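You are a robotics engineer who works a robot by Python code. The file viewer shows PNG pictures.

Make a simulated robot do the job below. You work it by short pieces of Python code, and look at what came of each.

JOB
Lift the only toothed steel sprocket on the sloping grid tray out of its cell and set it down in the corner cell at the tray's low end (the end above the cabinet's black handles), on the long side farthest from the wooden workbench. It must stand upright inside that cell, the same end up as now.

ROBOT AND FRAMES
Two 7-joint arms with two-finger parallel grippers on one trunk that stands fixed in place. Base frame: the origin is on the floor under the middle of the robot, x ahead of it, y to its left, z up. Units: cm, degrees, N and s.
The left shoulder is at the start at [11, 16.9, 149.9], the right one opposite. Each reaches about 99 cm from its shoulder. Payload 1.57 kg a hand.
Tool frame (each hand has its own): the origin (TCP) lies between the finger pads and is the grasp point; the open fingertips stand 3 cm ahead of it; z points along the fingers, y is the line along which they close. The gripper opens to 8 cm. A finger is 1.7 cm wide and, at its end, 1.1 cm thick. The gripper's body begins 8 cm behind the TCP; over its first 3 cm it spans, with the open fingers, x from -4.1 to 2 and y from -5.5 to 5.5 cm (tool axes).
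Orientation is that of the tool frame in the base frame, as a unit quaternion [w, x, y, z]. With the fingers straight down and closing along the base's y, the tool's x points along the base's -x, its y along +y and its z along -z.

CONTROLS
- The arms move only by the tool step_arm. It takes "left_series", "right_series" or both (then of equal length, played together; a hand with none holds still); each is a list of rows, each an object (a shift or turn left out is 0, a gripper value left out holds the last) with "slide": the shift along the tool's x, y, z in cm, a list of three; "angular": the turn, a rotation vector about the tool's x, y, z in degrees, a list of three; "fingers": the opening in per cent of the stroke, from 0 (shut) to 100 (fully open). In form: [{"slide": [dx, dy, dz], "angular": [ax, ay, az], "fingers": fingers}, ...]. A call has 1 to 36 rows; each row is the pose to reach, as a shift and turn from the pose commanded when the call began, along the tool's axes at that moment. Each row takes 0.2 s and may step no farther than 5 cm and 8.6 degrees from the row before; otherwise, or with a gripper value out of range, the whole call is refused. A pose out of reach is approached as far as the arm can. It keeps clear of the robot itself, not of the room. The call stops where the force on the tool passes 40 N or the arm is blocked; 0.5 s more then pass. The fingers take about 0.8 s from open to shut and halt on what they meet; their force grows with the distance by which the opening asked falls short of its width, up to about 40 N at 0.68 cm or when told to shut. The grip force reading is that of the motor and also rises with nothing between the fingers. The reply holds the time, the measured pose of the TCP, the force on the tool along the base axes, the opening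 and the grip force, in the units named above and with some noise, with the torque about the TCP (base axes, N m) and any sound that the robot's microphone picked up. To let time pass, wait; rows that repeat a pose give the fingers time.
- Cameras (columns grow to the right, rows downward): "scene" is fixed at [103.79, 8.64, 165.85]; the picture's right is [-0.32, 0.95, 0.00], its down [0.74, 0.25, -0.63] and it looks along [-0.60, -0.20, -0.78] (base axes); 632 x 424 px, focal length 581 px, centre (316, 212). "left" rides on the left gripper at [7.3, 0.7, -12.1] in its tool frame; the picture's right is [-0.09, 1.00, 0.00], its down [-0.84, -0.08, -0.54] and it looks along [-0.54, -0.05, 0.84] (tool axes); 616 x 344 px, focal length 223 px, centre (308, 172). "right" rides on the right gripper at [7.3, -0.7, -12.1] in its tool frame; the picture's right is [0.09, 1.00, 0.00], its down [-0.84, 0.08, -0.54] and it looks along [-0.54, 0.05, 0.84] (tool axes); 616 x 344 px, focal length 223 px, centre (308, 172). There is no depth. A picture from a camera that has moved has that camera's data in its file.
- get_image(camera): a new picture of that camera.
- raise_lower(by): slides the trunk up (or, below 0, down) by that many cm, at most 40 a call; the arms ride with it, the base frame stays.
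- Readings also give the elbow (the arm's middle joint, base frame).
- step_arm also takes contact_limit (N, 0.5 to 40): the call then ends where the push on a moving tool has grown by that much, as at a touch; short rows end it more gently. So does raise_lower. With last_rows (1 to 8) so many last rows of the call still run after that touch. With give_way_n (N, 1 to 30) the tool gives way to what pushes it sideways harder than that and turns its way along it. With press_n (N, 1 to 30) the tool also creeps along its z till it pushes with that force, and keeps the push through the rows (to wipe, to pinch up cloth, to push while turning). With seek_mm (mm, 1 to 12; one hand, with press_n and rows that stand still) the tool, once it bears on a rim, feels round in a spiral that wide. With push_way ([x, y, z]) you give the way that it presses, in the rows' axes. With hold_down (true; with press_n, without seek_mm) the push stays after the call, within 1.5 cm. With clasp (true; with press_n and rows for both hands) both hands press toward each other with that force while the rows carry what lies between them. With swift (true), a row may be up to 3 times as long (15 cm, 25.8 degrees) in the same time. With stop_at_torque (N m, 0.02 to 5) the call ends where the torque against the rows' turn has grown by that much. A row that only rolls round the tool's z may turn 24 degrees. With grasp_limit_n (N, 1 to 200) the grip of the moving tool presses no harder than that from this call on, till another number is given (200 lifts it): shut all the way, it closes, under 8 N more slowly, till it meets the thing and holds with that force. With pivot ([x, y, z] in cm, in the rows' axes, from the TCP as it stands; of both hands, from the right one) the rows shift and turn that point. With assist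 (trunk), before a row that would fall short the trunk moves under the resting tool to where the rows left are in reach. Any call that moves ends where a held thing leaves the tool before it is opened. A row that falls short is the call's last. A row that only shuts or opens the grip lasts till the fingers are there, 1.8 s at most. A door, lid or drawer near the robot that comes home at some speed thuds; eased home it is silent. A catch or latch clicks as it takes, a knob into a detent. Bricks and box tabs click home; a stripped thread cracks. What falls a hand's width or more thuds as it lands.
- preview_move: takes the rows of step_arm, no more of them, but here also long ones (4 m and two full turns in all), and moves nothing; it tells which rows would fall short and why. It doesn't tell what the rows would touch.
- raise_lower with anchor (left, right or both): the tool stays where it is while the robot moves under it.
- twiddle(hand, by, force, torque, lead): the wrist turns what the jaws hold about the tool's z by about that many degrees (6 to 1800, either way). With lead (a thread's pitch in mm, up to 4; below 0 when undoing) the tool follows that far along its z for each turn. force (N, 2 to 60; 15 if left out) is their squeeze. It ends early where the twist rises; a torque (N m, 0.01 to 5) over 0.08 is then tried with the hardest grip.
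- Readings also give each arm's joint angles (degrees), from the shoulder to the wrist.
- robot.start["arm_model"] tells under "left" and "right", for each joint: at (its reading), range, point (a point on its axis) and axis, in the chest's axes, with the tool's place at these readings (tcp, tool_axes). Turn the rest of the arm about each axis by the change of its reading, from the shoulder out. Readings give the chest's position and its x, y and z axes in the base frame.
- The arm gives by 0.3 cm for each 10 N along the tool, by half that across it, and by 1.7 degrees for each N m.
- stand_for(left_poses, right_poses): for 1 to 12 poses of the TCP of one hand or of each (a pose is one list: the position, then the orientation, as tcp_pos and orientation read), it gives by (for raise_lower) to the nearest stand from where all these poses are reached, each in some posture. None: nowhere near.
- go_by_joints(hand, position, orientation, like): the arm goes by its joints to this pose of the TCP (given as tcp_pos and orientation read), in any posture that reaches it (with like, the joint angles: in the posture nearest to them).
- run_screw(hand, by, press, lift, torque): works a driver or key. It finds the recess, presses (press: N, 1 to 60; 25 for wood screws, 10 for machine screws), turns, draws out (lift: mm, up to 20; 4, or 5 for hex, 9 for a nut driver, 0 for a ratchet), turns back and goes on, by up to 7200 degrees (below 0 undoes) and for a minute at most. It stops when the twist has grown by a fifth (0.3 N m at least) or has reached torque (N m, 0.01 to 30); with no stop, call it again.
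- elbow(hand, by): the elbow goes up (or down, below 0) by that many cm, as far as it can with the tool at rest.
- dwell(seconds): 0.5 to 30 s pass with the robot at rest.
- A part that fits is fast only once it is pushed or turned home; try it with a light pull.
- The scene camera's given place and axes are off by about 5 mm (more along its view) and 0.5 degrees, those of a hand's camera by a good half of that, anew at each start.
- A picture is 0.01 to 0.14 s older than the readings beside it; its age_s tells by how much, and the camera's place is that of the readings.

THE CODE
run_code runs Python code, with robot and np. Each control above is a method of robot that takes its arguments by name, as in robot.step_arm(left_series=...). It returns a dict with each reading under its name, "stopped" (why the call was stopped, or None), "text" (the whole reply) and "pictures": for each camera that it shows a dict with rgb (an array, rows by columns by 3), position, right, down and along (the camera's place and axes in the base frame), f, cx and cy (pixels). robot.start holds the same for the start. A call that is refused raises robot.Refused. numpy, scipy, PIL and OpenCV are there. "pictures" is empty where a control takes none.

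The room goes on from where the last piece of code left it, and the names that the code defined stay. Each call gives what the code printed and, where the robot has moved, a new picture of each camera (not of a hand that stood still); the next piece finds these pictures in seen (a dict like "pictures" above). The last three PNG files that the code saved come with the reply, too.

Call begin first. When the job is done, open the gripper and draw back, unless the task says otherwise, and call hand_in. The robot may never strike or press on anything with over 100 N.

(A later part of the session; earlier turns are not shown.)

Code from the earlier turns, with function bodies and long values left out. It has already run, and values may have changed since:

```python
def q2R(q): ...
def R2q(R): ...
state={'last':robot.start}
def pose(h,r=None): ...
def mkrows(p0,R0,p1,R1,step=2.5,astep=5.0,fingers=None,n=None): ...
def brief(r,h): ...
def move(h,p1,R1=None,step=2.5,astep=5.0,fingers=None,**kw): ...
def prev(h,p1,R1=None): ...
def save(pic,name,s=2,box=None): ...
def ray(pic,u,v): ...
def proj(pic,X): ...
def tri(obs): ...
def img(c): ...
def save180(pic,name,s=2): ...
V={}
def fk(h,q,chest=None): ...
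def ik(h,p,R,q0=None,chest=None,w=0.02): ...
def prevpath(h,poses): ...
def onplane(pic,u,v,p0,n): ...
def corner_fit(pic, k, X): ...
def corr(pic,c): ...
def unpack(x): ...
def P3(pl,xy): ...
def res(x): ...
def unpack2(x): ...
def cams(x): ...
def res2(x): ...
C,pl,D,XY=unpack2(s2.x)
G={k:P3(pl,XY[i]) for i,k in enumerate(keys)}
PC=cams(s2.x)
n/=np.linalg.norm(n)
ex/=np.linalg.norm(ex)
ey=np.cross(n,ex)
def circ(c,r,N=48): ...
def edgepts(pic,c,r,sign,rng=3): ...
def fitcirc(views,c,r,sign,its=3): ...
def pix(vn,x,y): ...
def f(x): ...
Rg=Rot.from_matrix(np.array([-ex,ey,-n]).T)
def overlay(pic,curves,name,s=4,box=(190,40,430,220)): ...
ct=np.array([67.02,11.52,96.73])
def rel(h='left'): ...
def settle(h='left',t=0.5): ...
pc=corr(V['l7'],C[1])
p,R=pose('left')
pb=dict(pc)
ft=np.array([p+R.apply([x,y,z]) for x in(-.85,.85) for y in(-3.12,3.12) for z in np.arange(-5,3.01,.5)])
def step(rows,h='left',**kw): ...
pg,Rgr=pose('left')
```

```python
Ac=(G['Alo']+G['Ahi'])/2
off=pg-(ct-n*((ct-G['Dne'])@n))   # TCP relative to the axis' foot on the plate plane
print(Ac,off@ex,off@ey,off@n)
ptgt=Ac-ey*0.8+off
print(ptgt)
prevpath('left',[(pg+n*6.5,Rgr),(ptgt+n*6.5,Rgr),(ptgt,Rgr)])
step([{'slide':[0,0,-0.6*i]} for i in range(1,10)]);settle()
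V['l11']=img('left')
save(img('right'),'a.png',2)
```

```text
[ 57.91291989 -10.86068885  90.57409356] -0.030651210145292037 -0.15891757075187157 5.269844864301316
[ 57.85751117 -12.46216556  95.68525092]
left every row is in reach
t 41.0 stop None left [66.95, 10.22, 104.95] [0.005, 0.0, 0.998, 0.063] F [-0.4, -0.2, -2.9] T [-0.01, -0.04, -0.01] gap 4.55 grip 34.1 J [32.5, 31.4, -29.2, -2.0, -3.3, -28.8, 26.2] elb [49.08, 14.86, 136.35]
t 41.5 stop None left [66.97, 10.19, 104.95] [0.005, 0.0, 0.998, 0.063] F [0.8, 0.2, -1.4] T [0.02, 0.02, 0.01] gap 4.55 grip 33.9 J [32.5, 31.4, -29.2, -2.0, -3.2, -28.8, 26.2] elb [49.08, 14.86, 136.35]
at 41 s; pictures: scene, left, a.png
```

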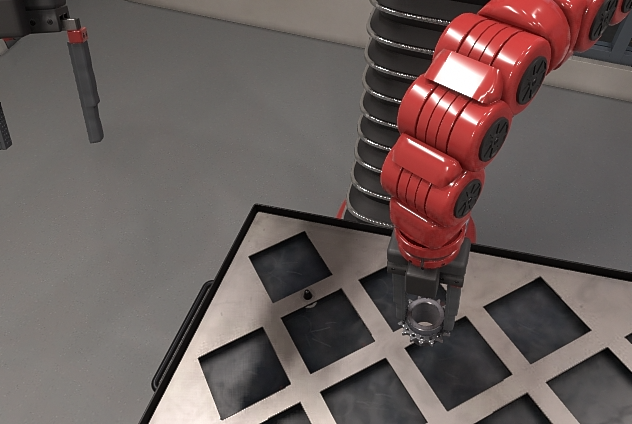

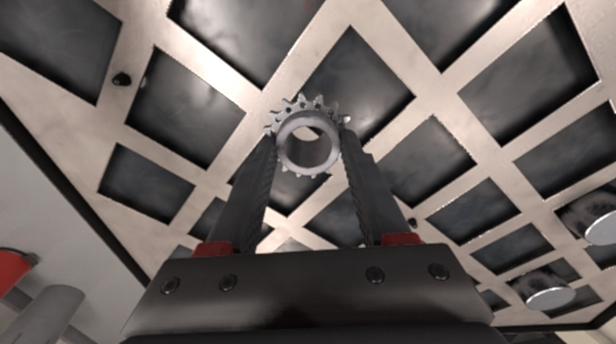

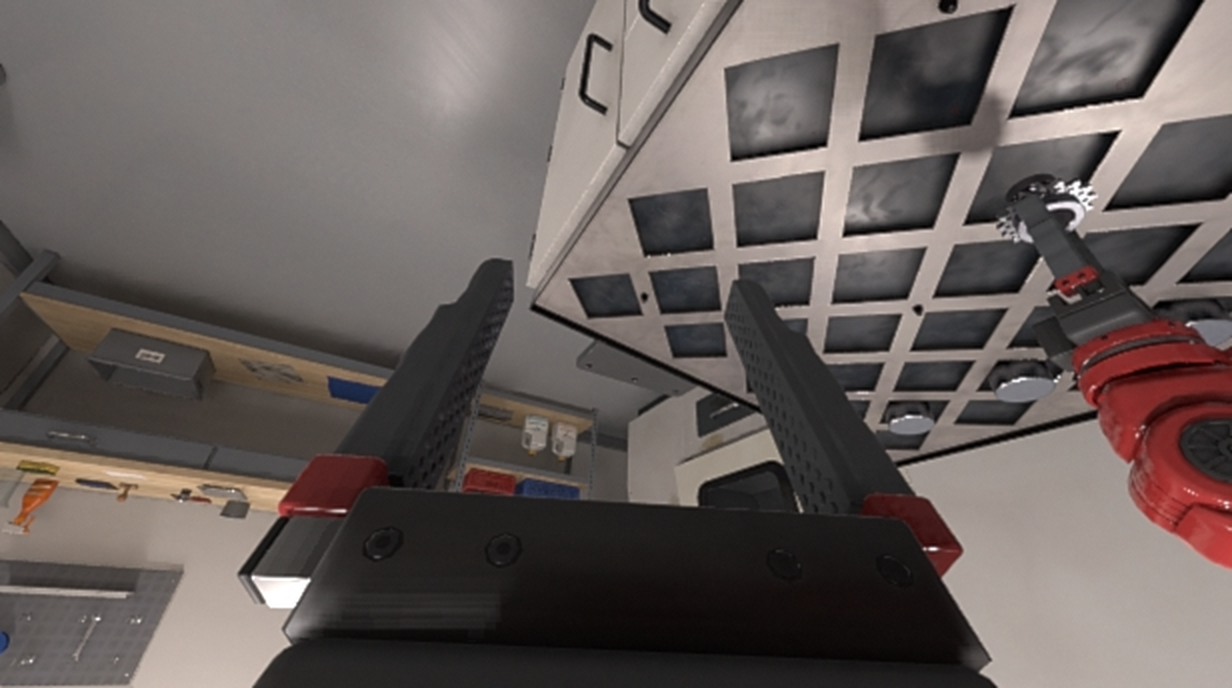

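```python
print('near low',onplane(PC['s0'],257,207,G['Alo']+n,n),'far low',onplane(PC['r1'],266,153,G['Alo']+n,n),'far high',onplane(PC['l0'],516,295,G['Alo']+n,n))
r=move('left',ptgt+n*6.5,Rgr,step=1.0);settle()
V['l12']=img('left');pc=corr(V['l12'],C[1])
cell=np.array([G['Alo'],G['Ahi'],G['Afa'],G['Alo']+G['Ahi']-G['Afa']])
overlay(pc,[(cell,(255,0,0)),(circ(Ac-ey*.8,2.25),(0,255,0))],'a.png',4,(180,0,440,200))
```

```text
near low [ 48.52664087 -20.11816896  90.38590287] far low [121.02743439 -20.34918088  90.70837041] far high [121.63067196  70.53478896 102.00546773]
t 47.2 stop None left [57.72, -13.31, 102.23] [0.005, 0.0, 0.998, 0.063] F [-0.8, 0.3, -2.6] T [0.02, 0.03, 0.01] gap 4.55 grip 35.0 J [2.4, 28.1, -25.8, 0.1, -9.6, -30.7, 49.4] elb [44.57, -2.23, 132.63]
t 47.7 stop None left [57.73, -13.33, 102.25] [0.005, 0.0, 0.998, 0.063] F [0.9, -0.4, -2.3] T [-0.01, 0.0, 0.01] gap 4.55 grip 34.8 J [2.4, 28.2, -25.8, 0.1, -9.6, -30.7, 49.4] elb [44.57, -2.23, 132.63]
at 48 s; pictures: scene, left, a.png
```

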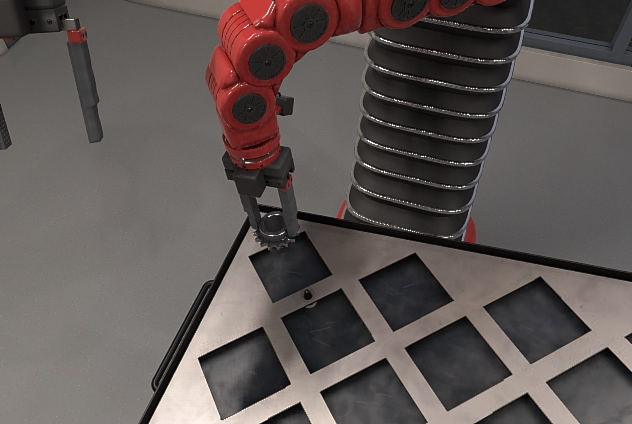

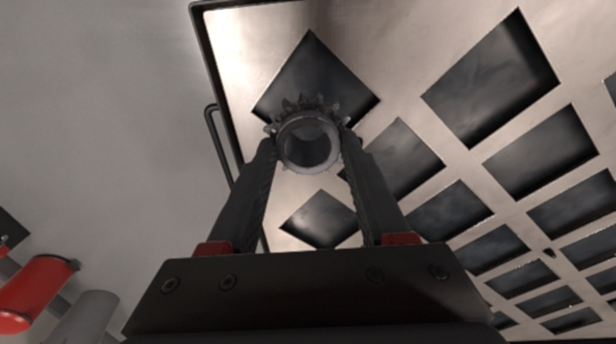

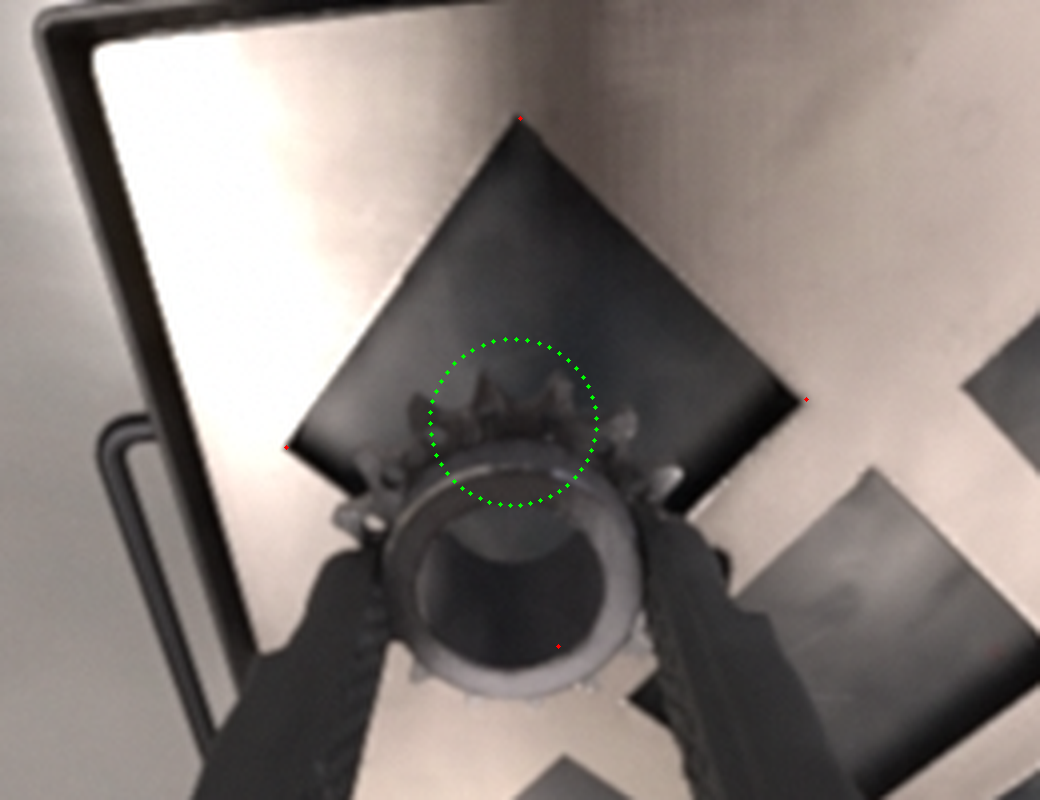

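```python
def relA():
    p,R=pose('left');d=p-ptgt;return np.round([d@ex,d@ey,d@n],2)
r=move('left',ptgt+n*0.8,Rgr,step=0.5,contact_limit=4);settle(t=0.8);print(relA())
if not r['stopped']:
    r=step([{'slide':[0,0,0.06*i]} for i in range(1,25)],contact_limit=3);settle(t=1.0);print(relA())
V['l13']=img('left');save(V['l13'],'a.png',4,(180,0,440,220))
save(img('scene'),'s.png',6,(220,200,360,320))
```

```text
t 50.7 stop None left [57.83, -12.66, 96.61] [0.005, 0.0, 0.998, 0.063] F [0.2, -0.3, -1.9] T [-0.01, 0.0, 0.01] gap 4.55 grip 34.5 J [-3.0, 26.7, -21.5, -1.1, -12.3, -27.7, 47.9] elb [44.69, -2.67, 129.19]
t 51.5 stop None left [57.84, -12.68, 96.62] [0.006, 0.0, 0.998, 0.063] F [-0.7, -0.1, -3.0] T [-0.02, 0.01, -0.02] gap 4.55 grip 34.4 J [-3.0, 26.7, -21.5, -1.1, -12.3, -27.7, 47.9] elb [44.69, -2.67, 129.19]
[-0.01 -0.1   0.95]
t 55.6 stop stopped in row 18 (left hand): the force on the tool changed by as much as was asked; the commanded pose now lies on the row's line, as far along as the tool got left [57.84, -12.41, 95.74] [0.006, -0.001, 0.998, 0.062] F [-0.1, -0.2, -1.4] T [-0.06, -0.03, 0.01] gap 4.55 grip 34.5 J [-3.7, 26.4, -20.8, -1.2, -12.8, -27.2, 47.5] elb [44.69, -2.57, 128.83]
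clock: 55.6
left_tcp_pos: [57.84, -12.41, 95.74]
left_orientation: [0.006, -0.001, 0.998, 0.062]
left_force: [-0.1, -0.2, -1.4]
left_torque: [-0.06, -0.03, 0.01]
left_finger_gap: 4.55
left_grip_force: 34.5
left_joint angles: [-3.7, 26.4, -20.8, -1.2, -12.8, -27.2, 47.5]
left_elbow: [44.69, -2.57, 128.83]
right_tcp_pos: [71.2, -30.75, 127.17]
right_orientation: [0.215, -0.209, 0.953, 0.047]
right_force: [-0.5, -1.0, -0.9]
right_torque: [-0.01, -0.02, 0.0]
right_finger_gap: 8.0
right_grip_force: 0.1
right_joint angles: [64.5, 30.5, -29.3, 9.9, 14.5, -35.8, -23.4]
right_elbow: [43.39, -34.98, 142.16]
left joints allow a turn about the tool's z of: [210.0, -130.0]
trunk travel left (down, up): [-83.3, 5.7]
chest position: [0.4, -0.25, 143.39]
chest axes: [[1.0, 0.0, -0.0034], [0.0, 1.0, 0.0015], [0.0034, -0.0015, 1.0]]
stops so far: 1
stopped in row 18 (left hand): the force on the tool changed by as much as was asked; the commanded pose now lies on the row's line, as far along as the tool got
t 56.6 stop None left [57.86, -12.46, 95.73] [0.007, -0.001, 0.998, 0.063] F [-0.1, -0.5, -1.1] T [0.0, -0.04, 0.01] gap 4.55 grip 34.5 J [-4.2, 26.4, -20.5, -1.1, -12.9, -27.3, 47.4] elb [44.85, -2.59, 128.84]
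[0.   0.01 0.04]
at 57 s; pictures: scene, left, a.png, s.png
```

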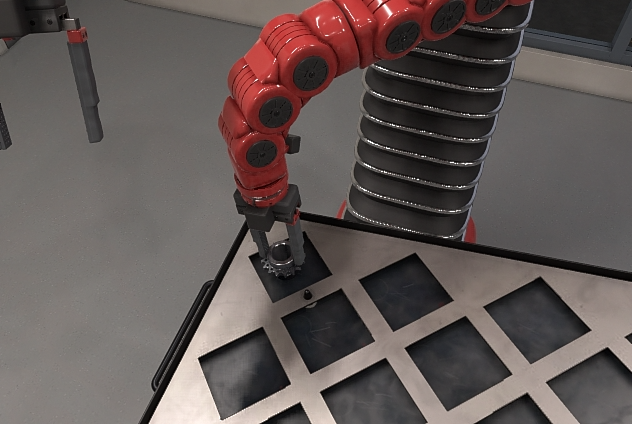

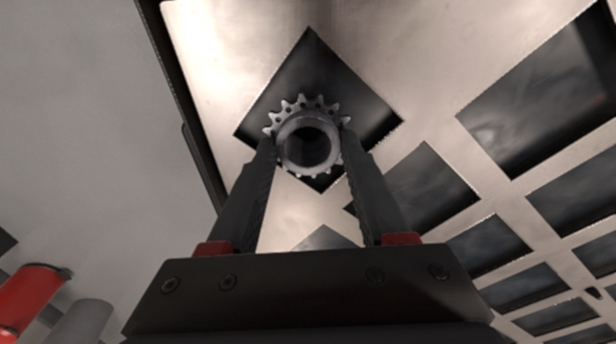

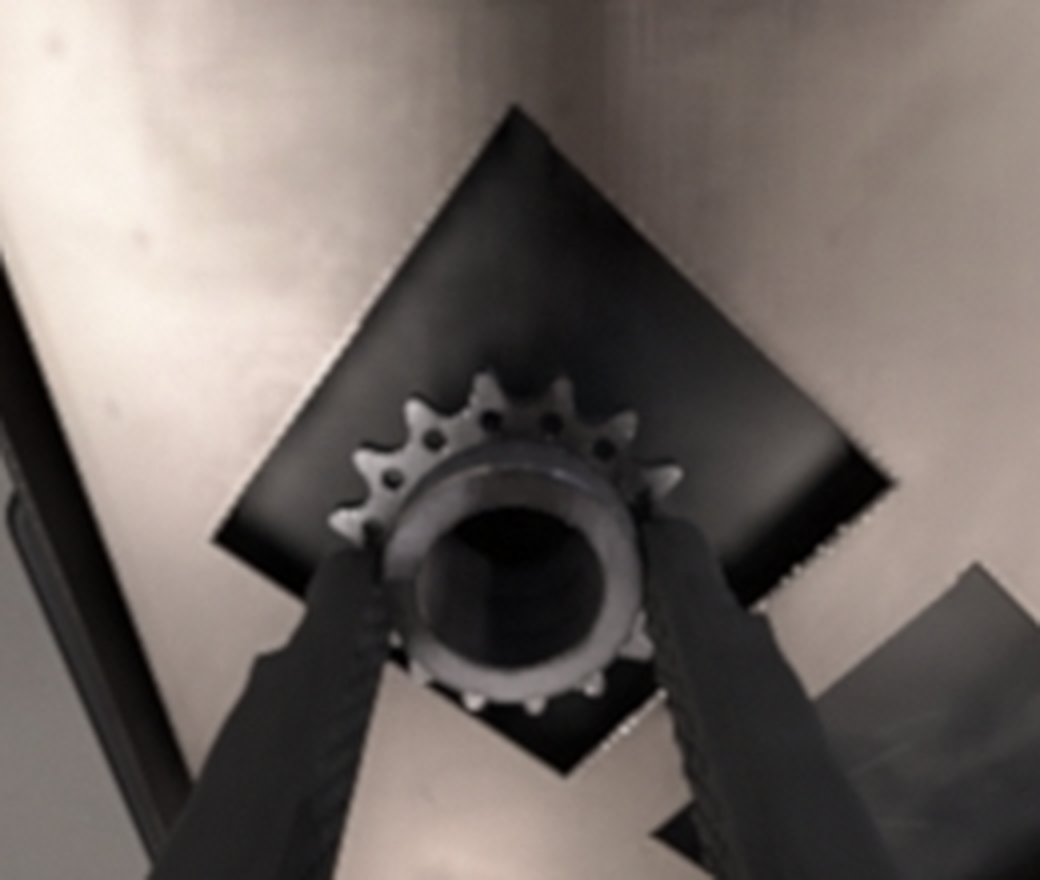

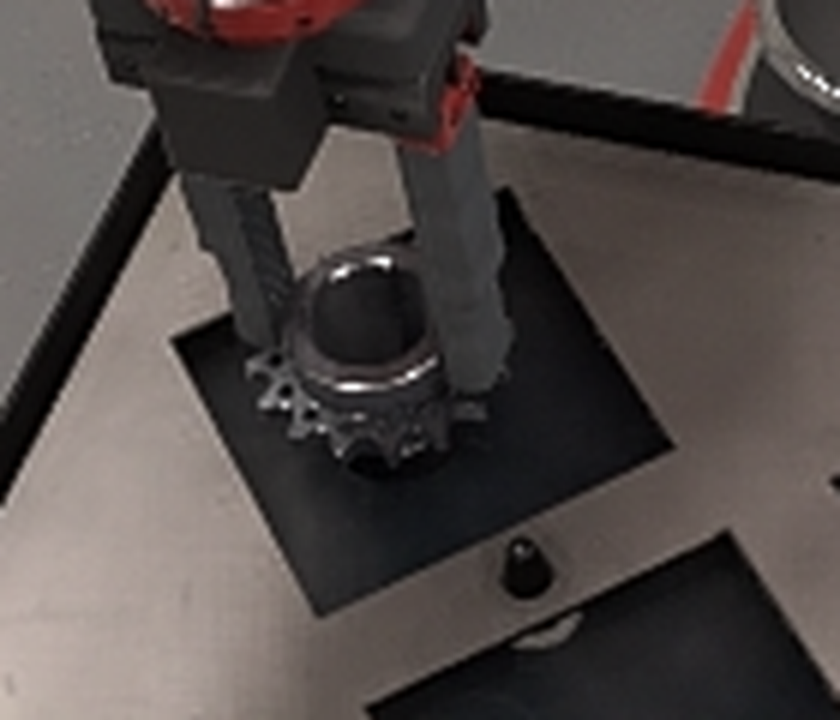

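```python
step([{'slide':[0,0,0.04]},{'slide':[0,0,0.04]}]);settle(t=1.0);print(relA())
step([{'fingers':f} for f in (48,51,54,57,60,63,66,68)]);settle(t=1.0)
V['l14']=img('left');save(V['l14'],'a.png',4,(180,0,440,220))
settle(t=3)
V['l15']=img('left');save(V['l15'],'b.png',4,(180,0,440,220))
```

```text
t 57.6 stop None left [57.85, -12.46, 95.73] [0.007, -0.001, 0.998, 0.063] F [0.5, -0.1, -1.1] T [-0.03, -0.02, 0.01] gap 4.55 grip 34.2 J [-4.0, 26.4, -20.6, -1.1, -12.9, -27.3, 47.5] elb [44.85, -2.59, 128.84]
t 58.6 stop None left [57.84, -12.43, 95.73] [0.006, 0.0, 0.998, 0.062] F [-0.4, -0.5, -0.7] T [-0.02, -0.03, 0.04] gap 4.55 grip 33.8 J [-3.9, 26.4, -20.7, -1.2, -12.9, -27.3, 47.5] elb [44.54, -2.69, 128.64]
[-0.02  0.04  0.04]
t 61.0 stop None left [57.94, -12.29, 95.66] [0.003, 0.0, 0.998, 0.064] F [-0.6, 0.0, -0.9] T [0.01, 0.02, 0.01] gap 5.45 grip 0.0 J [-4.3, 26.3, -20.4, -1.1, -12.9, -27.4, 47.2] elb [44.54, -2.69, 128.64]
t 62.0 stop None left [57.95, -12.29, 95.66] [0.003, 0.0, 0.998, 0.064] F [0.1, 0.7, 0.0] T [0.01, 0.0, 0.05] gap 5.45 grip 0.1 J [-4.3, 26.3, -20.4, -1.1, -12.9, -27.4, 47.2] elb [44.54, -2.69, 128.64]
t 65.0 stop None left [57.95, -12.29, 95.66] [0.003, 0.0, 0.998, 0.064] F [0.3, -0.1, 0.1] T [0.03, 0.0, 0.01] gap 5.45 grip 0.0 J [-4.3, 26.3, -20.4, -1.1, -12.9, -27.4, 47.2] elb [44.54, -2.69, 128.64]
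at 65 s; pictures: scene, left, a.png, b.png
```

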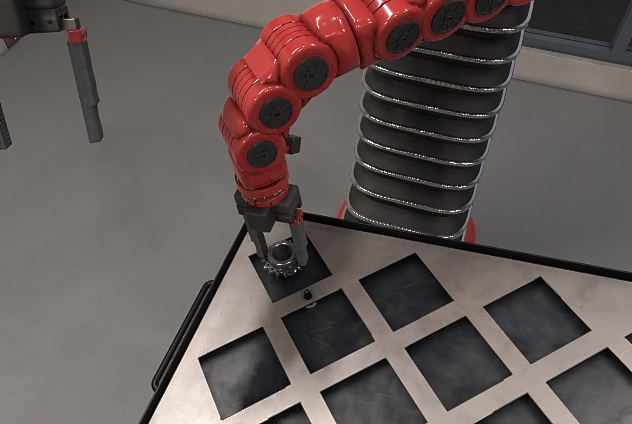

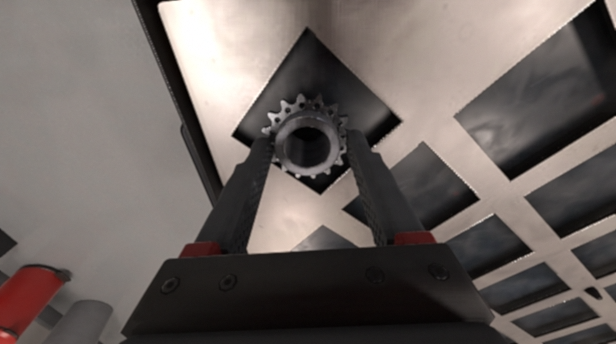

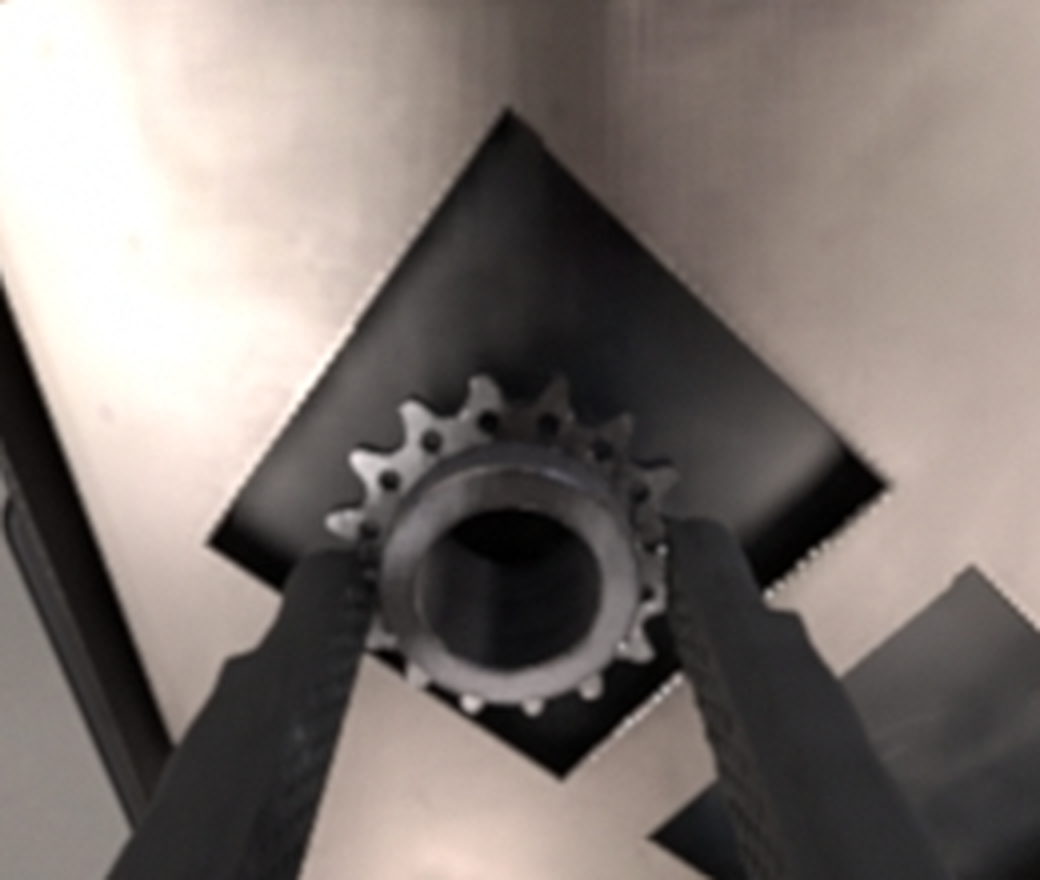

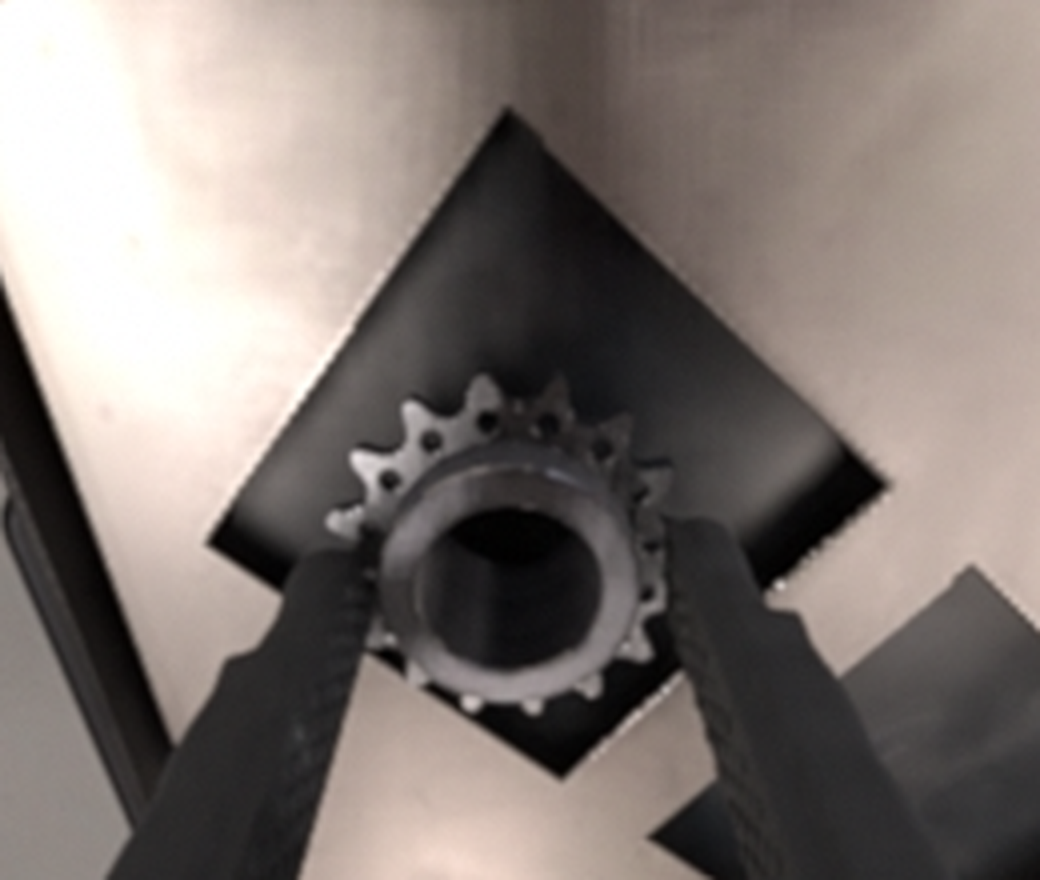

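```python
step([{'slide':[0,0,-0.4*i]} for i in range(1,9)],contact_limit=5)
r=move('left',ptgt+n*9+ex*2,Rg,step=1.0,fingers=100);settle()
V['l16']=img('left')
r=move('left',[64,2,113],Rg,step=1.5);settle()
V['l17']=img('left');sA=img('scene')
settle(t=10)
sB=img('scene')
c1=Ac-ey*0.8+n*3.3
cf,rf,e=fitcirc({'a':corr(V['l16'],C[1]),'b':corr(V['l17'],C[1]),'c':corr(sB,C[0])},c1,1.62,1)
print('top from cell centre',np.round([(cf-Ac)@ex,(cf-Ac)@ey,(cf-Ac)@n],2),rf,e)
save(V['l16'],'a.png',4,(180,0,440,200));save(sA,'s.png',6,(220,200,360,320));save(sB,'s2.png',6,(220,200,360,320))
```

```text
t 67.1 stop None left [57.97, -12.64, 98.79] [0.003, 0.0, 0.998, 0.064] F [0.8, -0.7, 0.6] T [0.04, 0.0, 0.01] gap 5.45 grip 0.1 J [-0.7, 27.3, -23.2, -0.8, -11.2, -28.8, 48.3] elb [44.75, -2.3, 130.73]
t 69.0 stop None left [59.68, -13.78, 104.81] [0.005, 0.001, 0.998, 0.06] F [0.0, -0.3, 0.2] T [0.03, 0.01, -0.01] gap 7.97 grip 0.0 J [-4.7, 28.4, -20.7, 1.6, -8.6, -32.3, 45.3] elb [45.36, -3.19, 133.62]
t 69.5 stop None left [59.69, -13.79, 104.81] [0.005, 0.001, 0.998, 0.06] F [0.4, 0.3, 0.3] T [-0.01, 0.02, 0.0] gap 7.97 grip 0.1 J [-4.7, 28.4, -20.6, 1.6, -8.6, -32.3, 45.3] elb [45.36, -3.19, 133.62]
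t 72.5 stop None left [64.04, 2.11, 112.83] [0.003, -0.004, 0.998, 0.061] F [-0.6, 0.6, 0.4] T [-0.02, -0.02, 0.01] gap 7.97 grip 0.0 J [29.6, 30.7, -32.5, 2.9, -4.3, -35.4, 34.6] elb [47.27, 9.82, 139.08]
t 73.0 stop None left [64.03, 2.08, 112.81] [0.003, -0.004, 0.998, 0.062] F [0.0, 0.4, 0.3] T [0.0, 0.0, 0.02] gap 7.97 grip 0.1 J [29.5, 30.7, -32.5, 2.9, -4.3, -35.4, 34.6] elb [47.27, 9.82, 139.08]
t 83.0 stop None left [64.02, 2.07, 112.81] [0.003, -0.004, 0.998, 0.062] F [-0.1, -1.0, 0.5] T [0.01, 0.0, 0.01] gap 7.97 grip 0.2 J [29.5, 30.7, -32.5, 2.9, -4.3, -35.4, 34.6] elb [47.27, 9.82, 139.08]
top from cell centre [ 0.02 -0.72  3.12] 1.6088665569249347 0.08413953520588209
at 83 s; pictures: scene, left, a.png, s.png, s2.png
```

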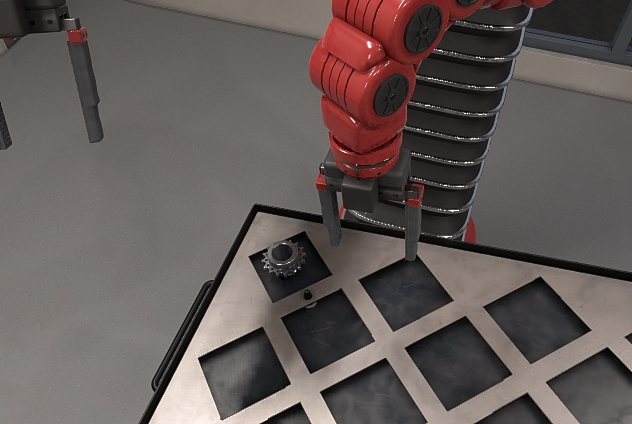

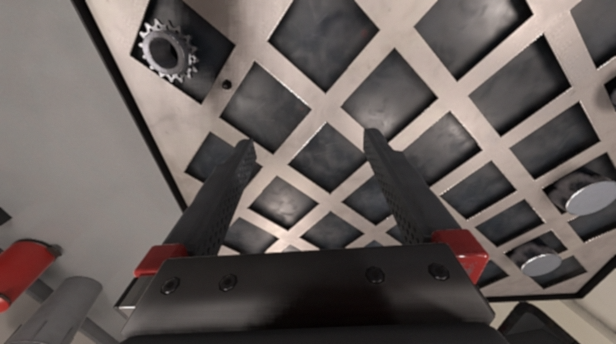

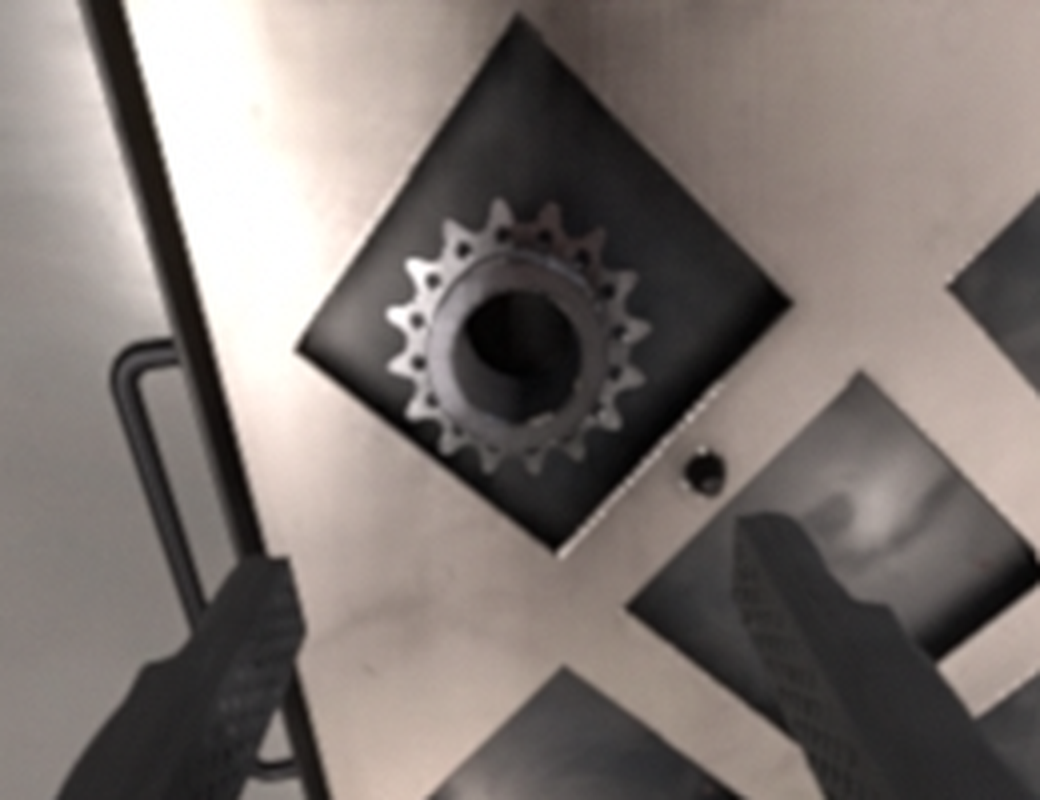

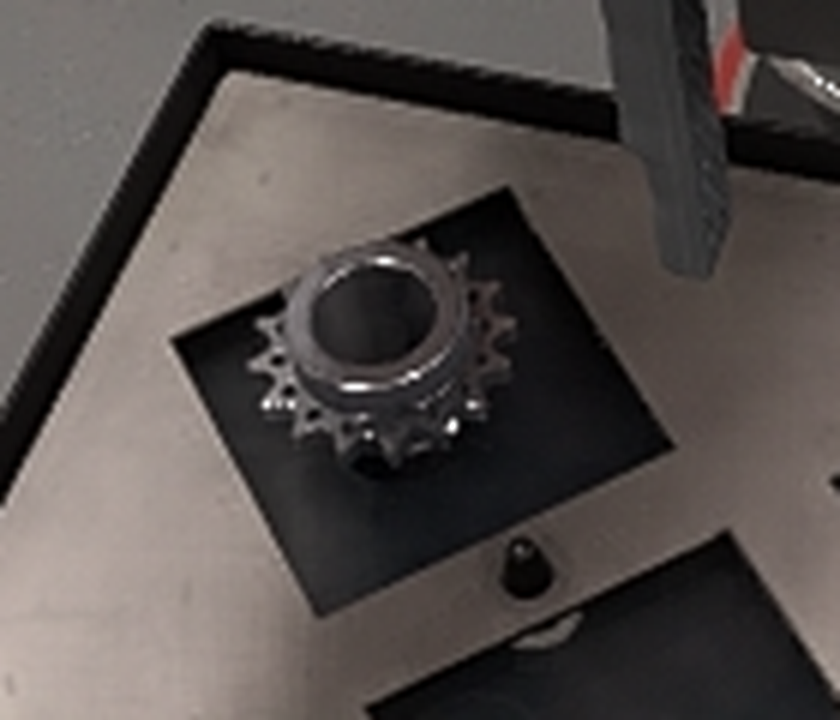

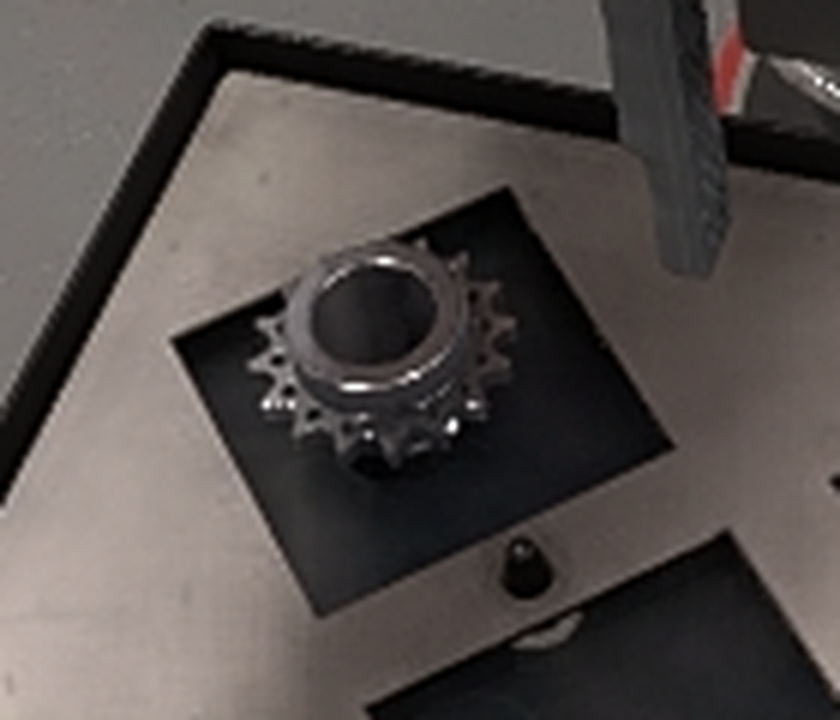

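Request:
hand_in()

```text
Handed in.
```

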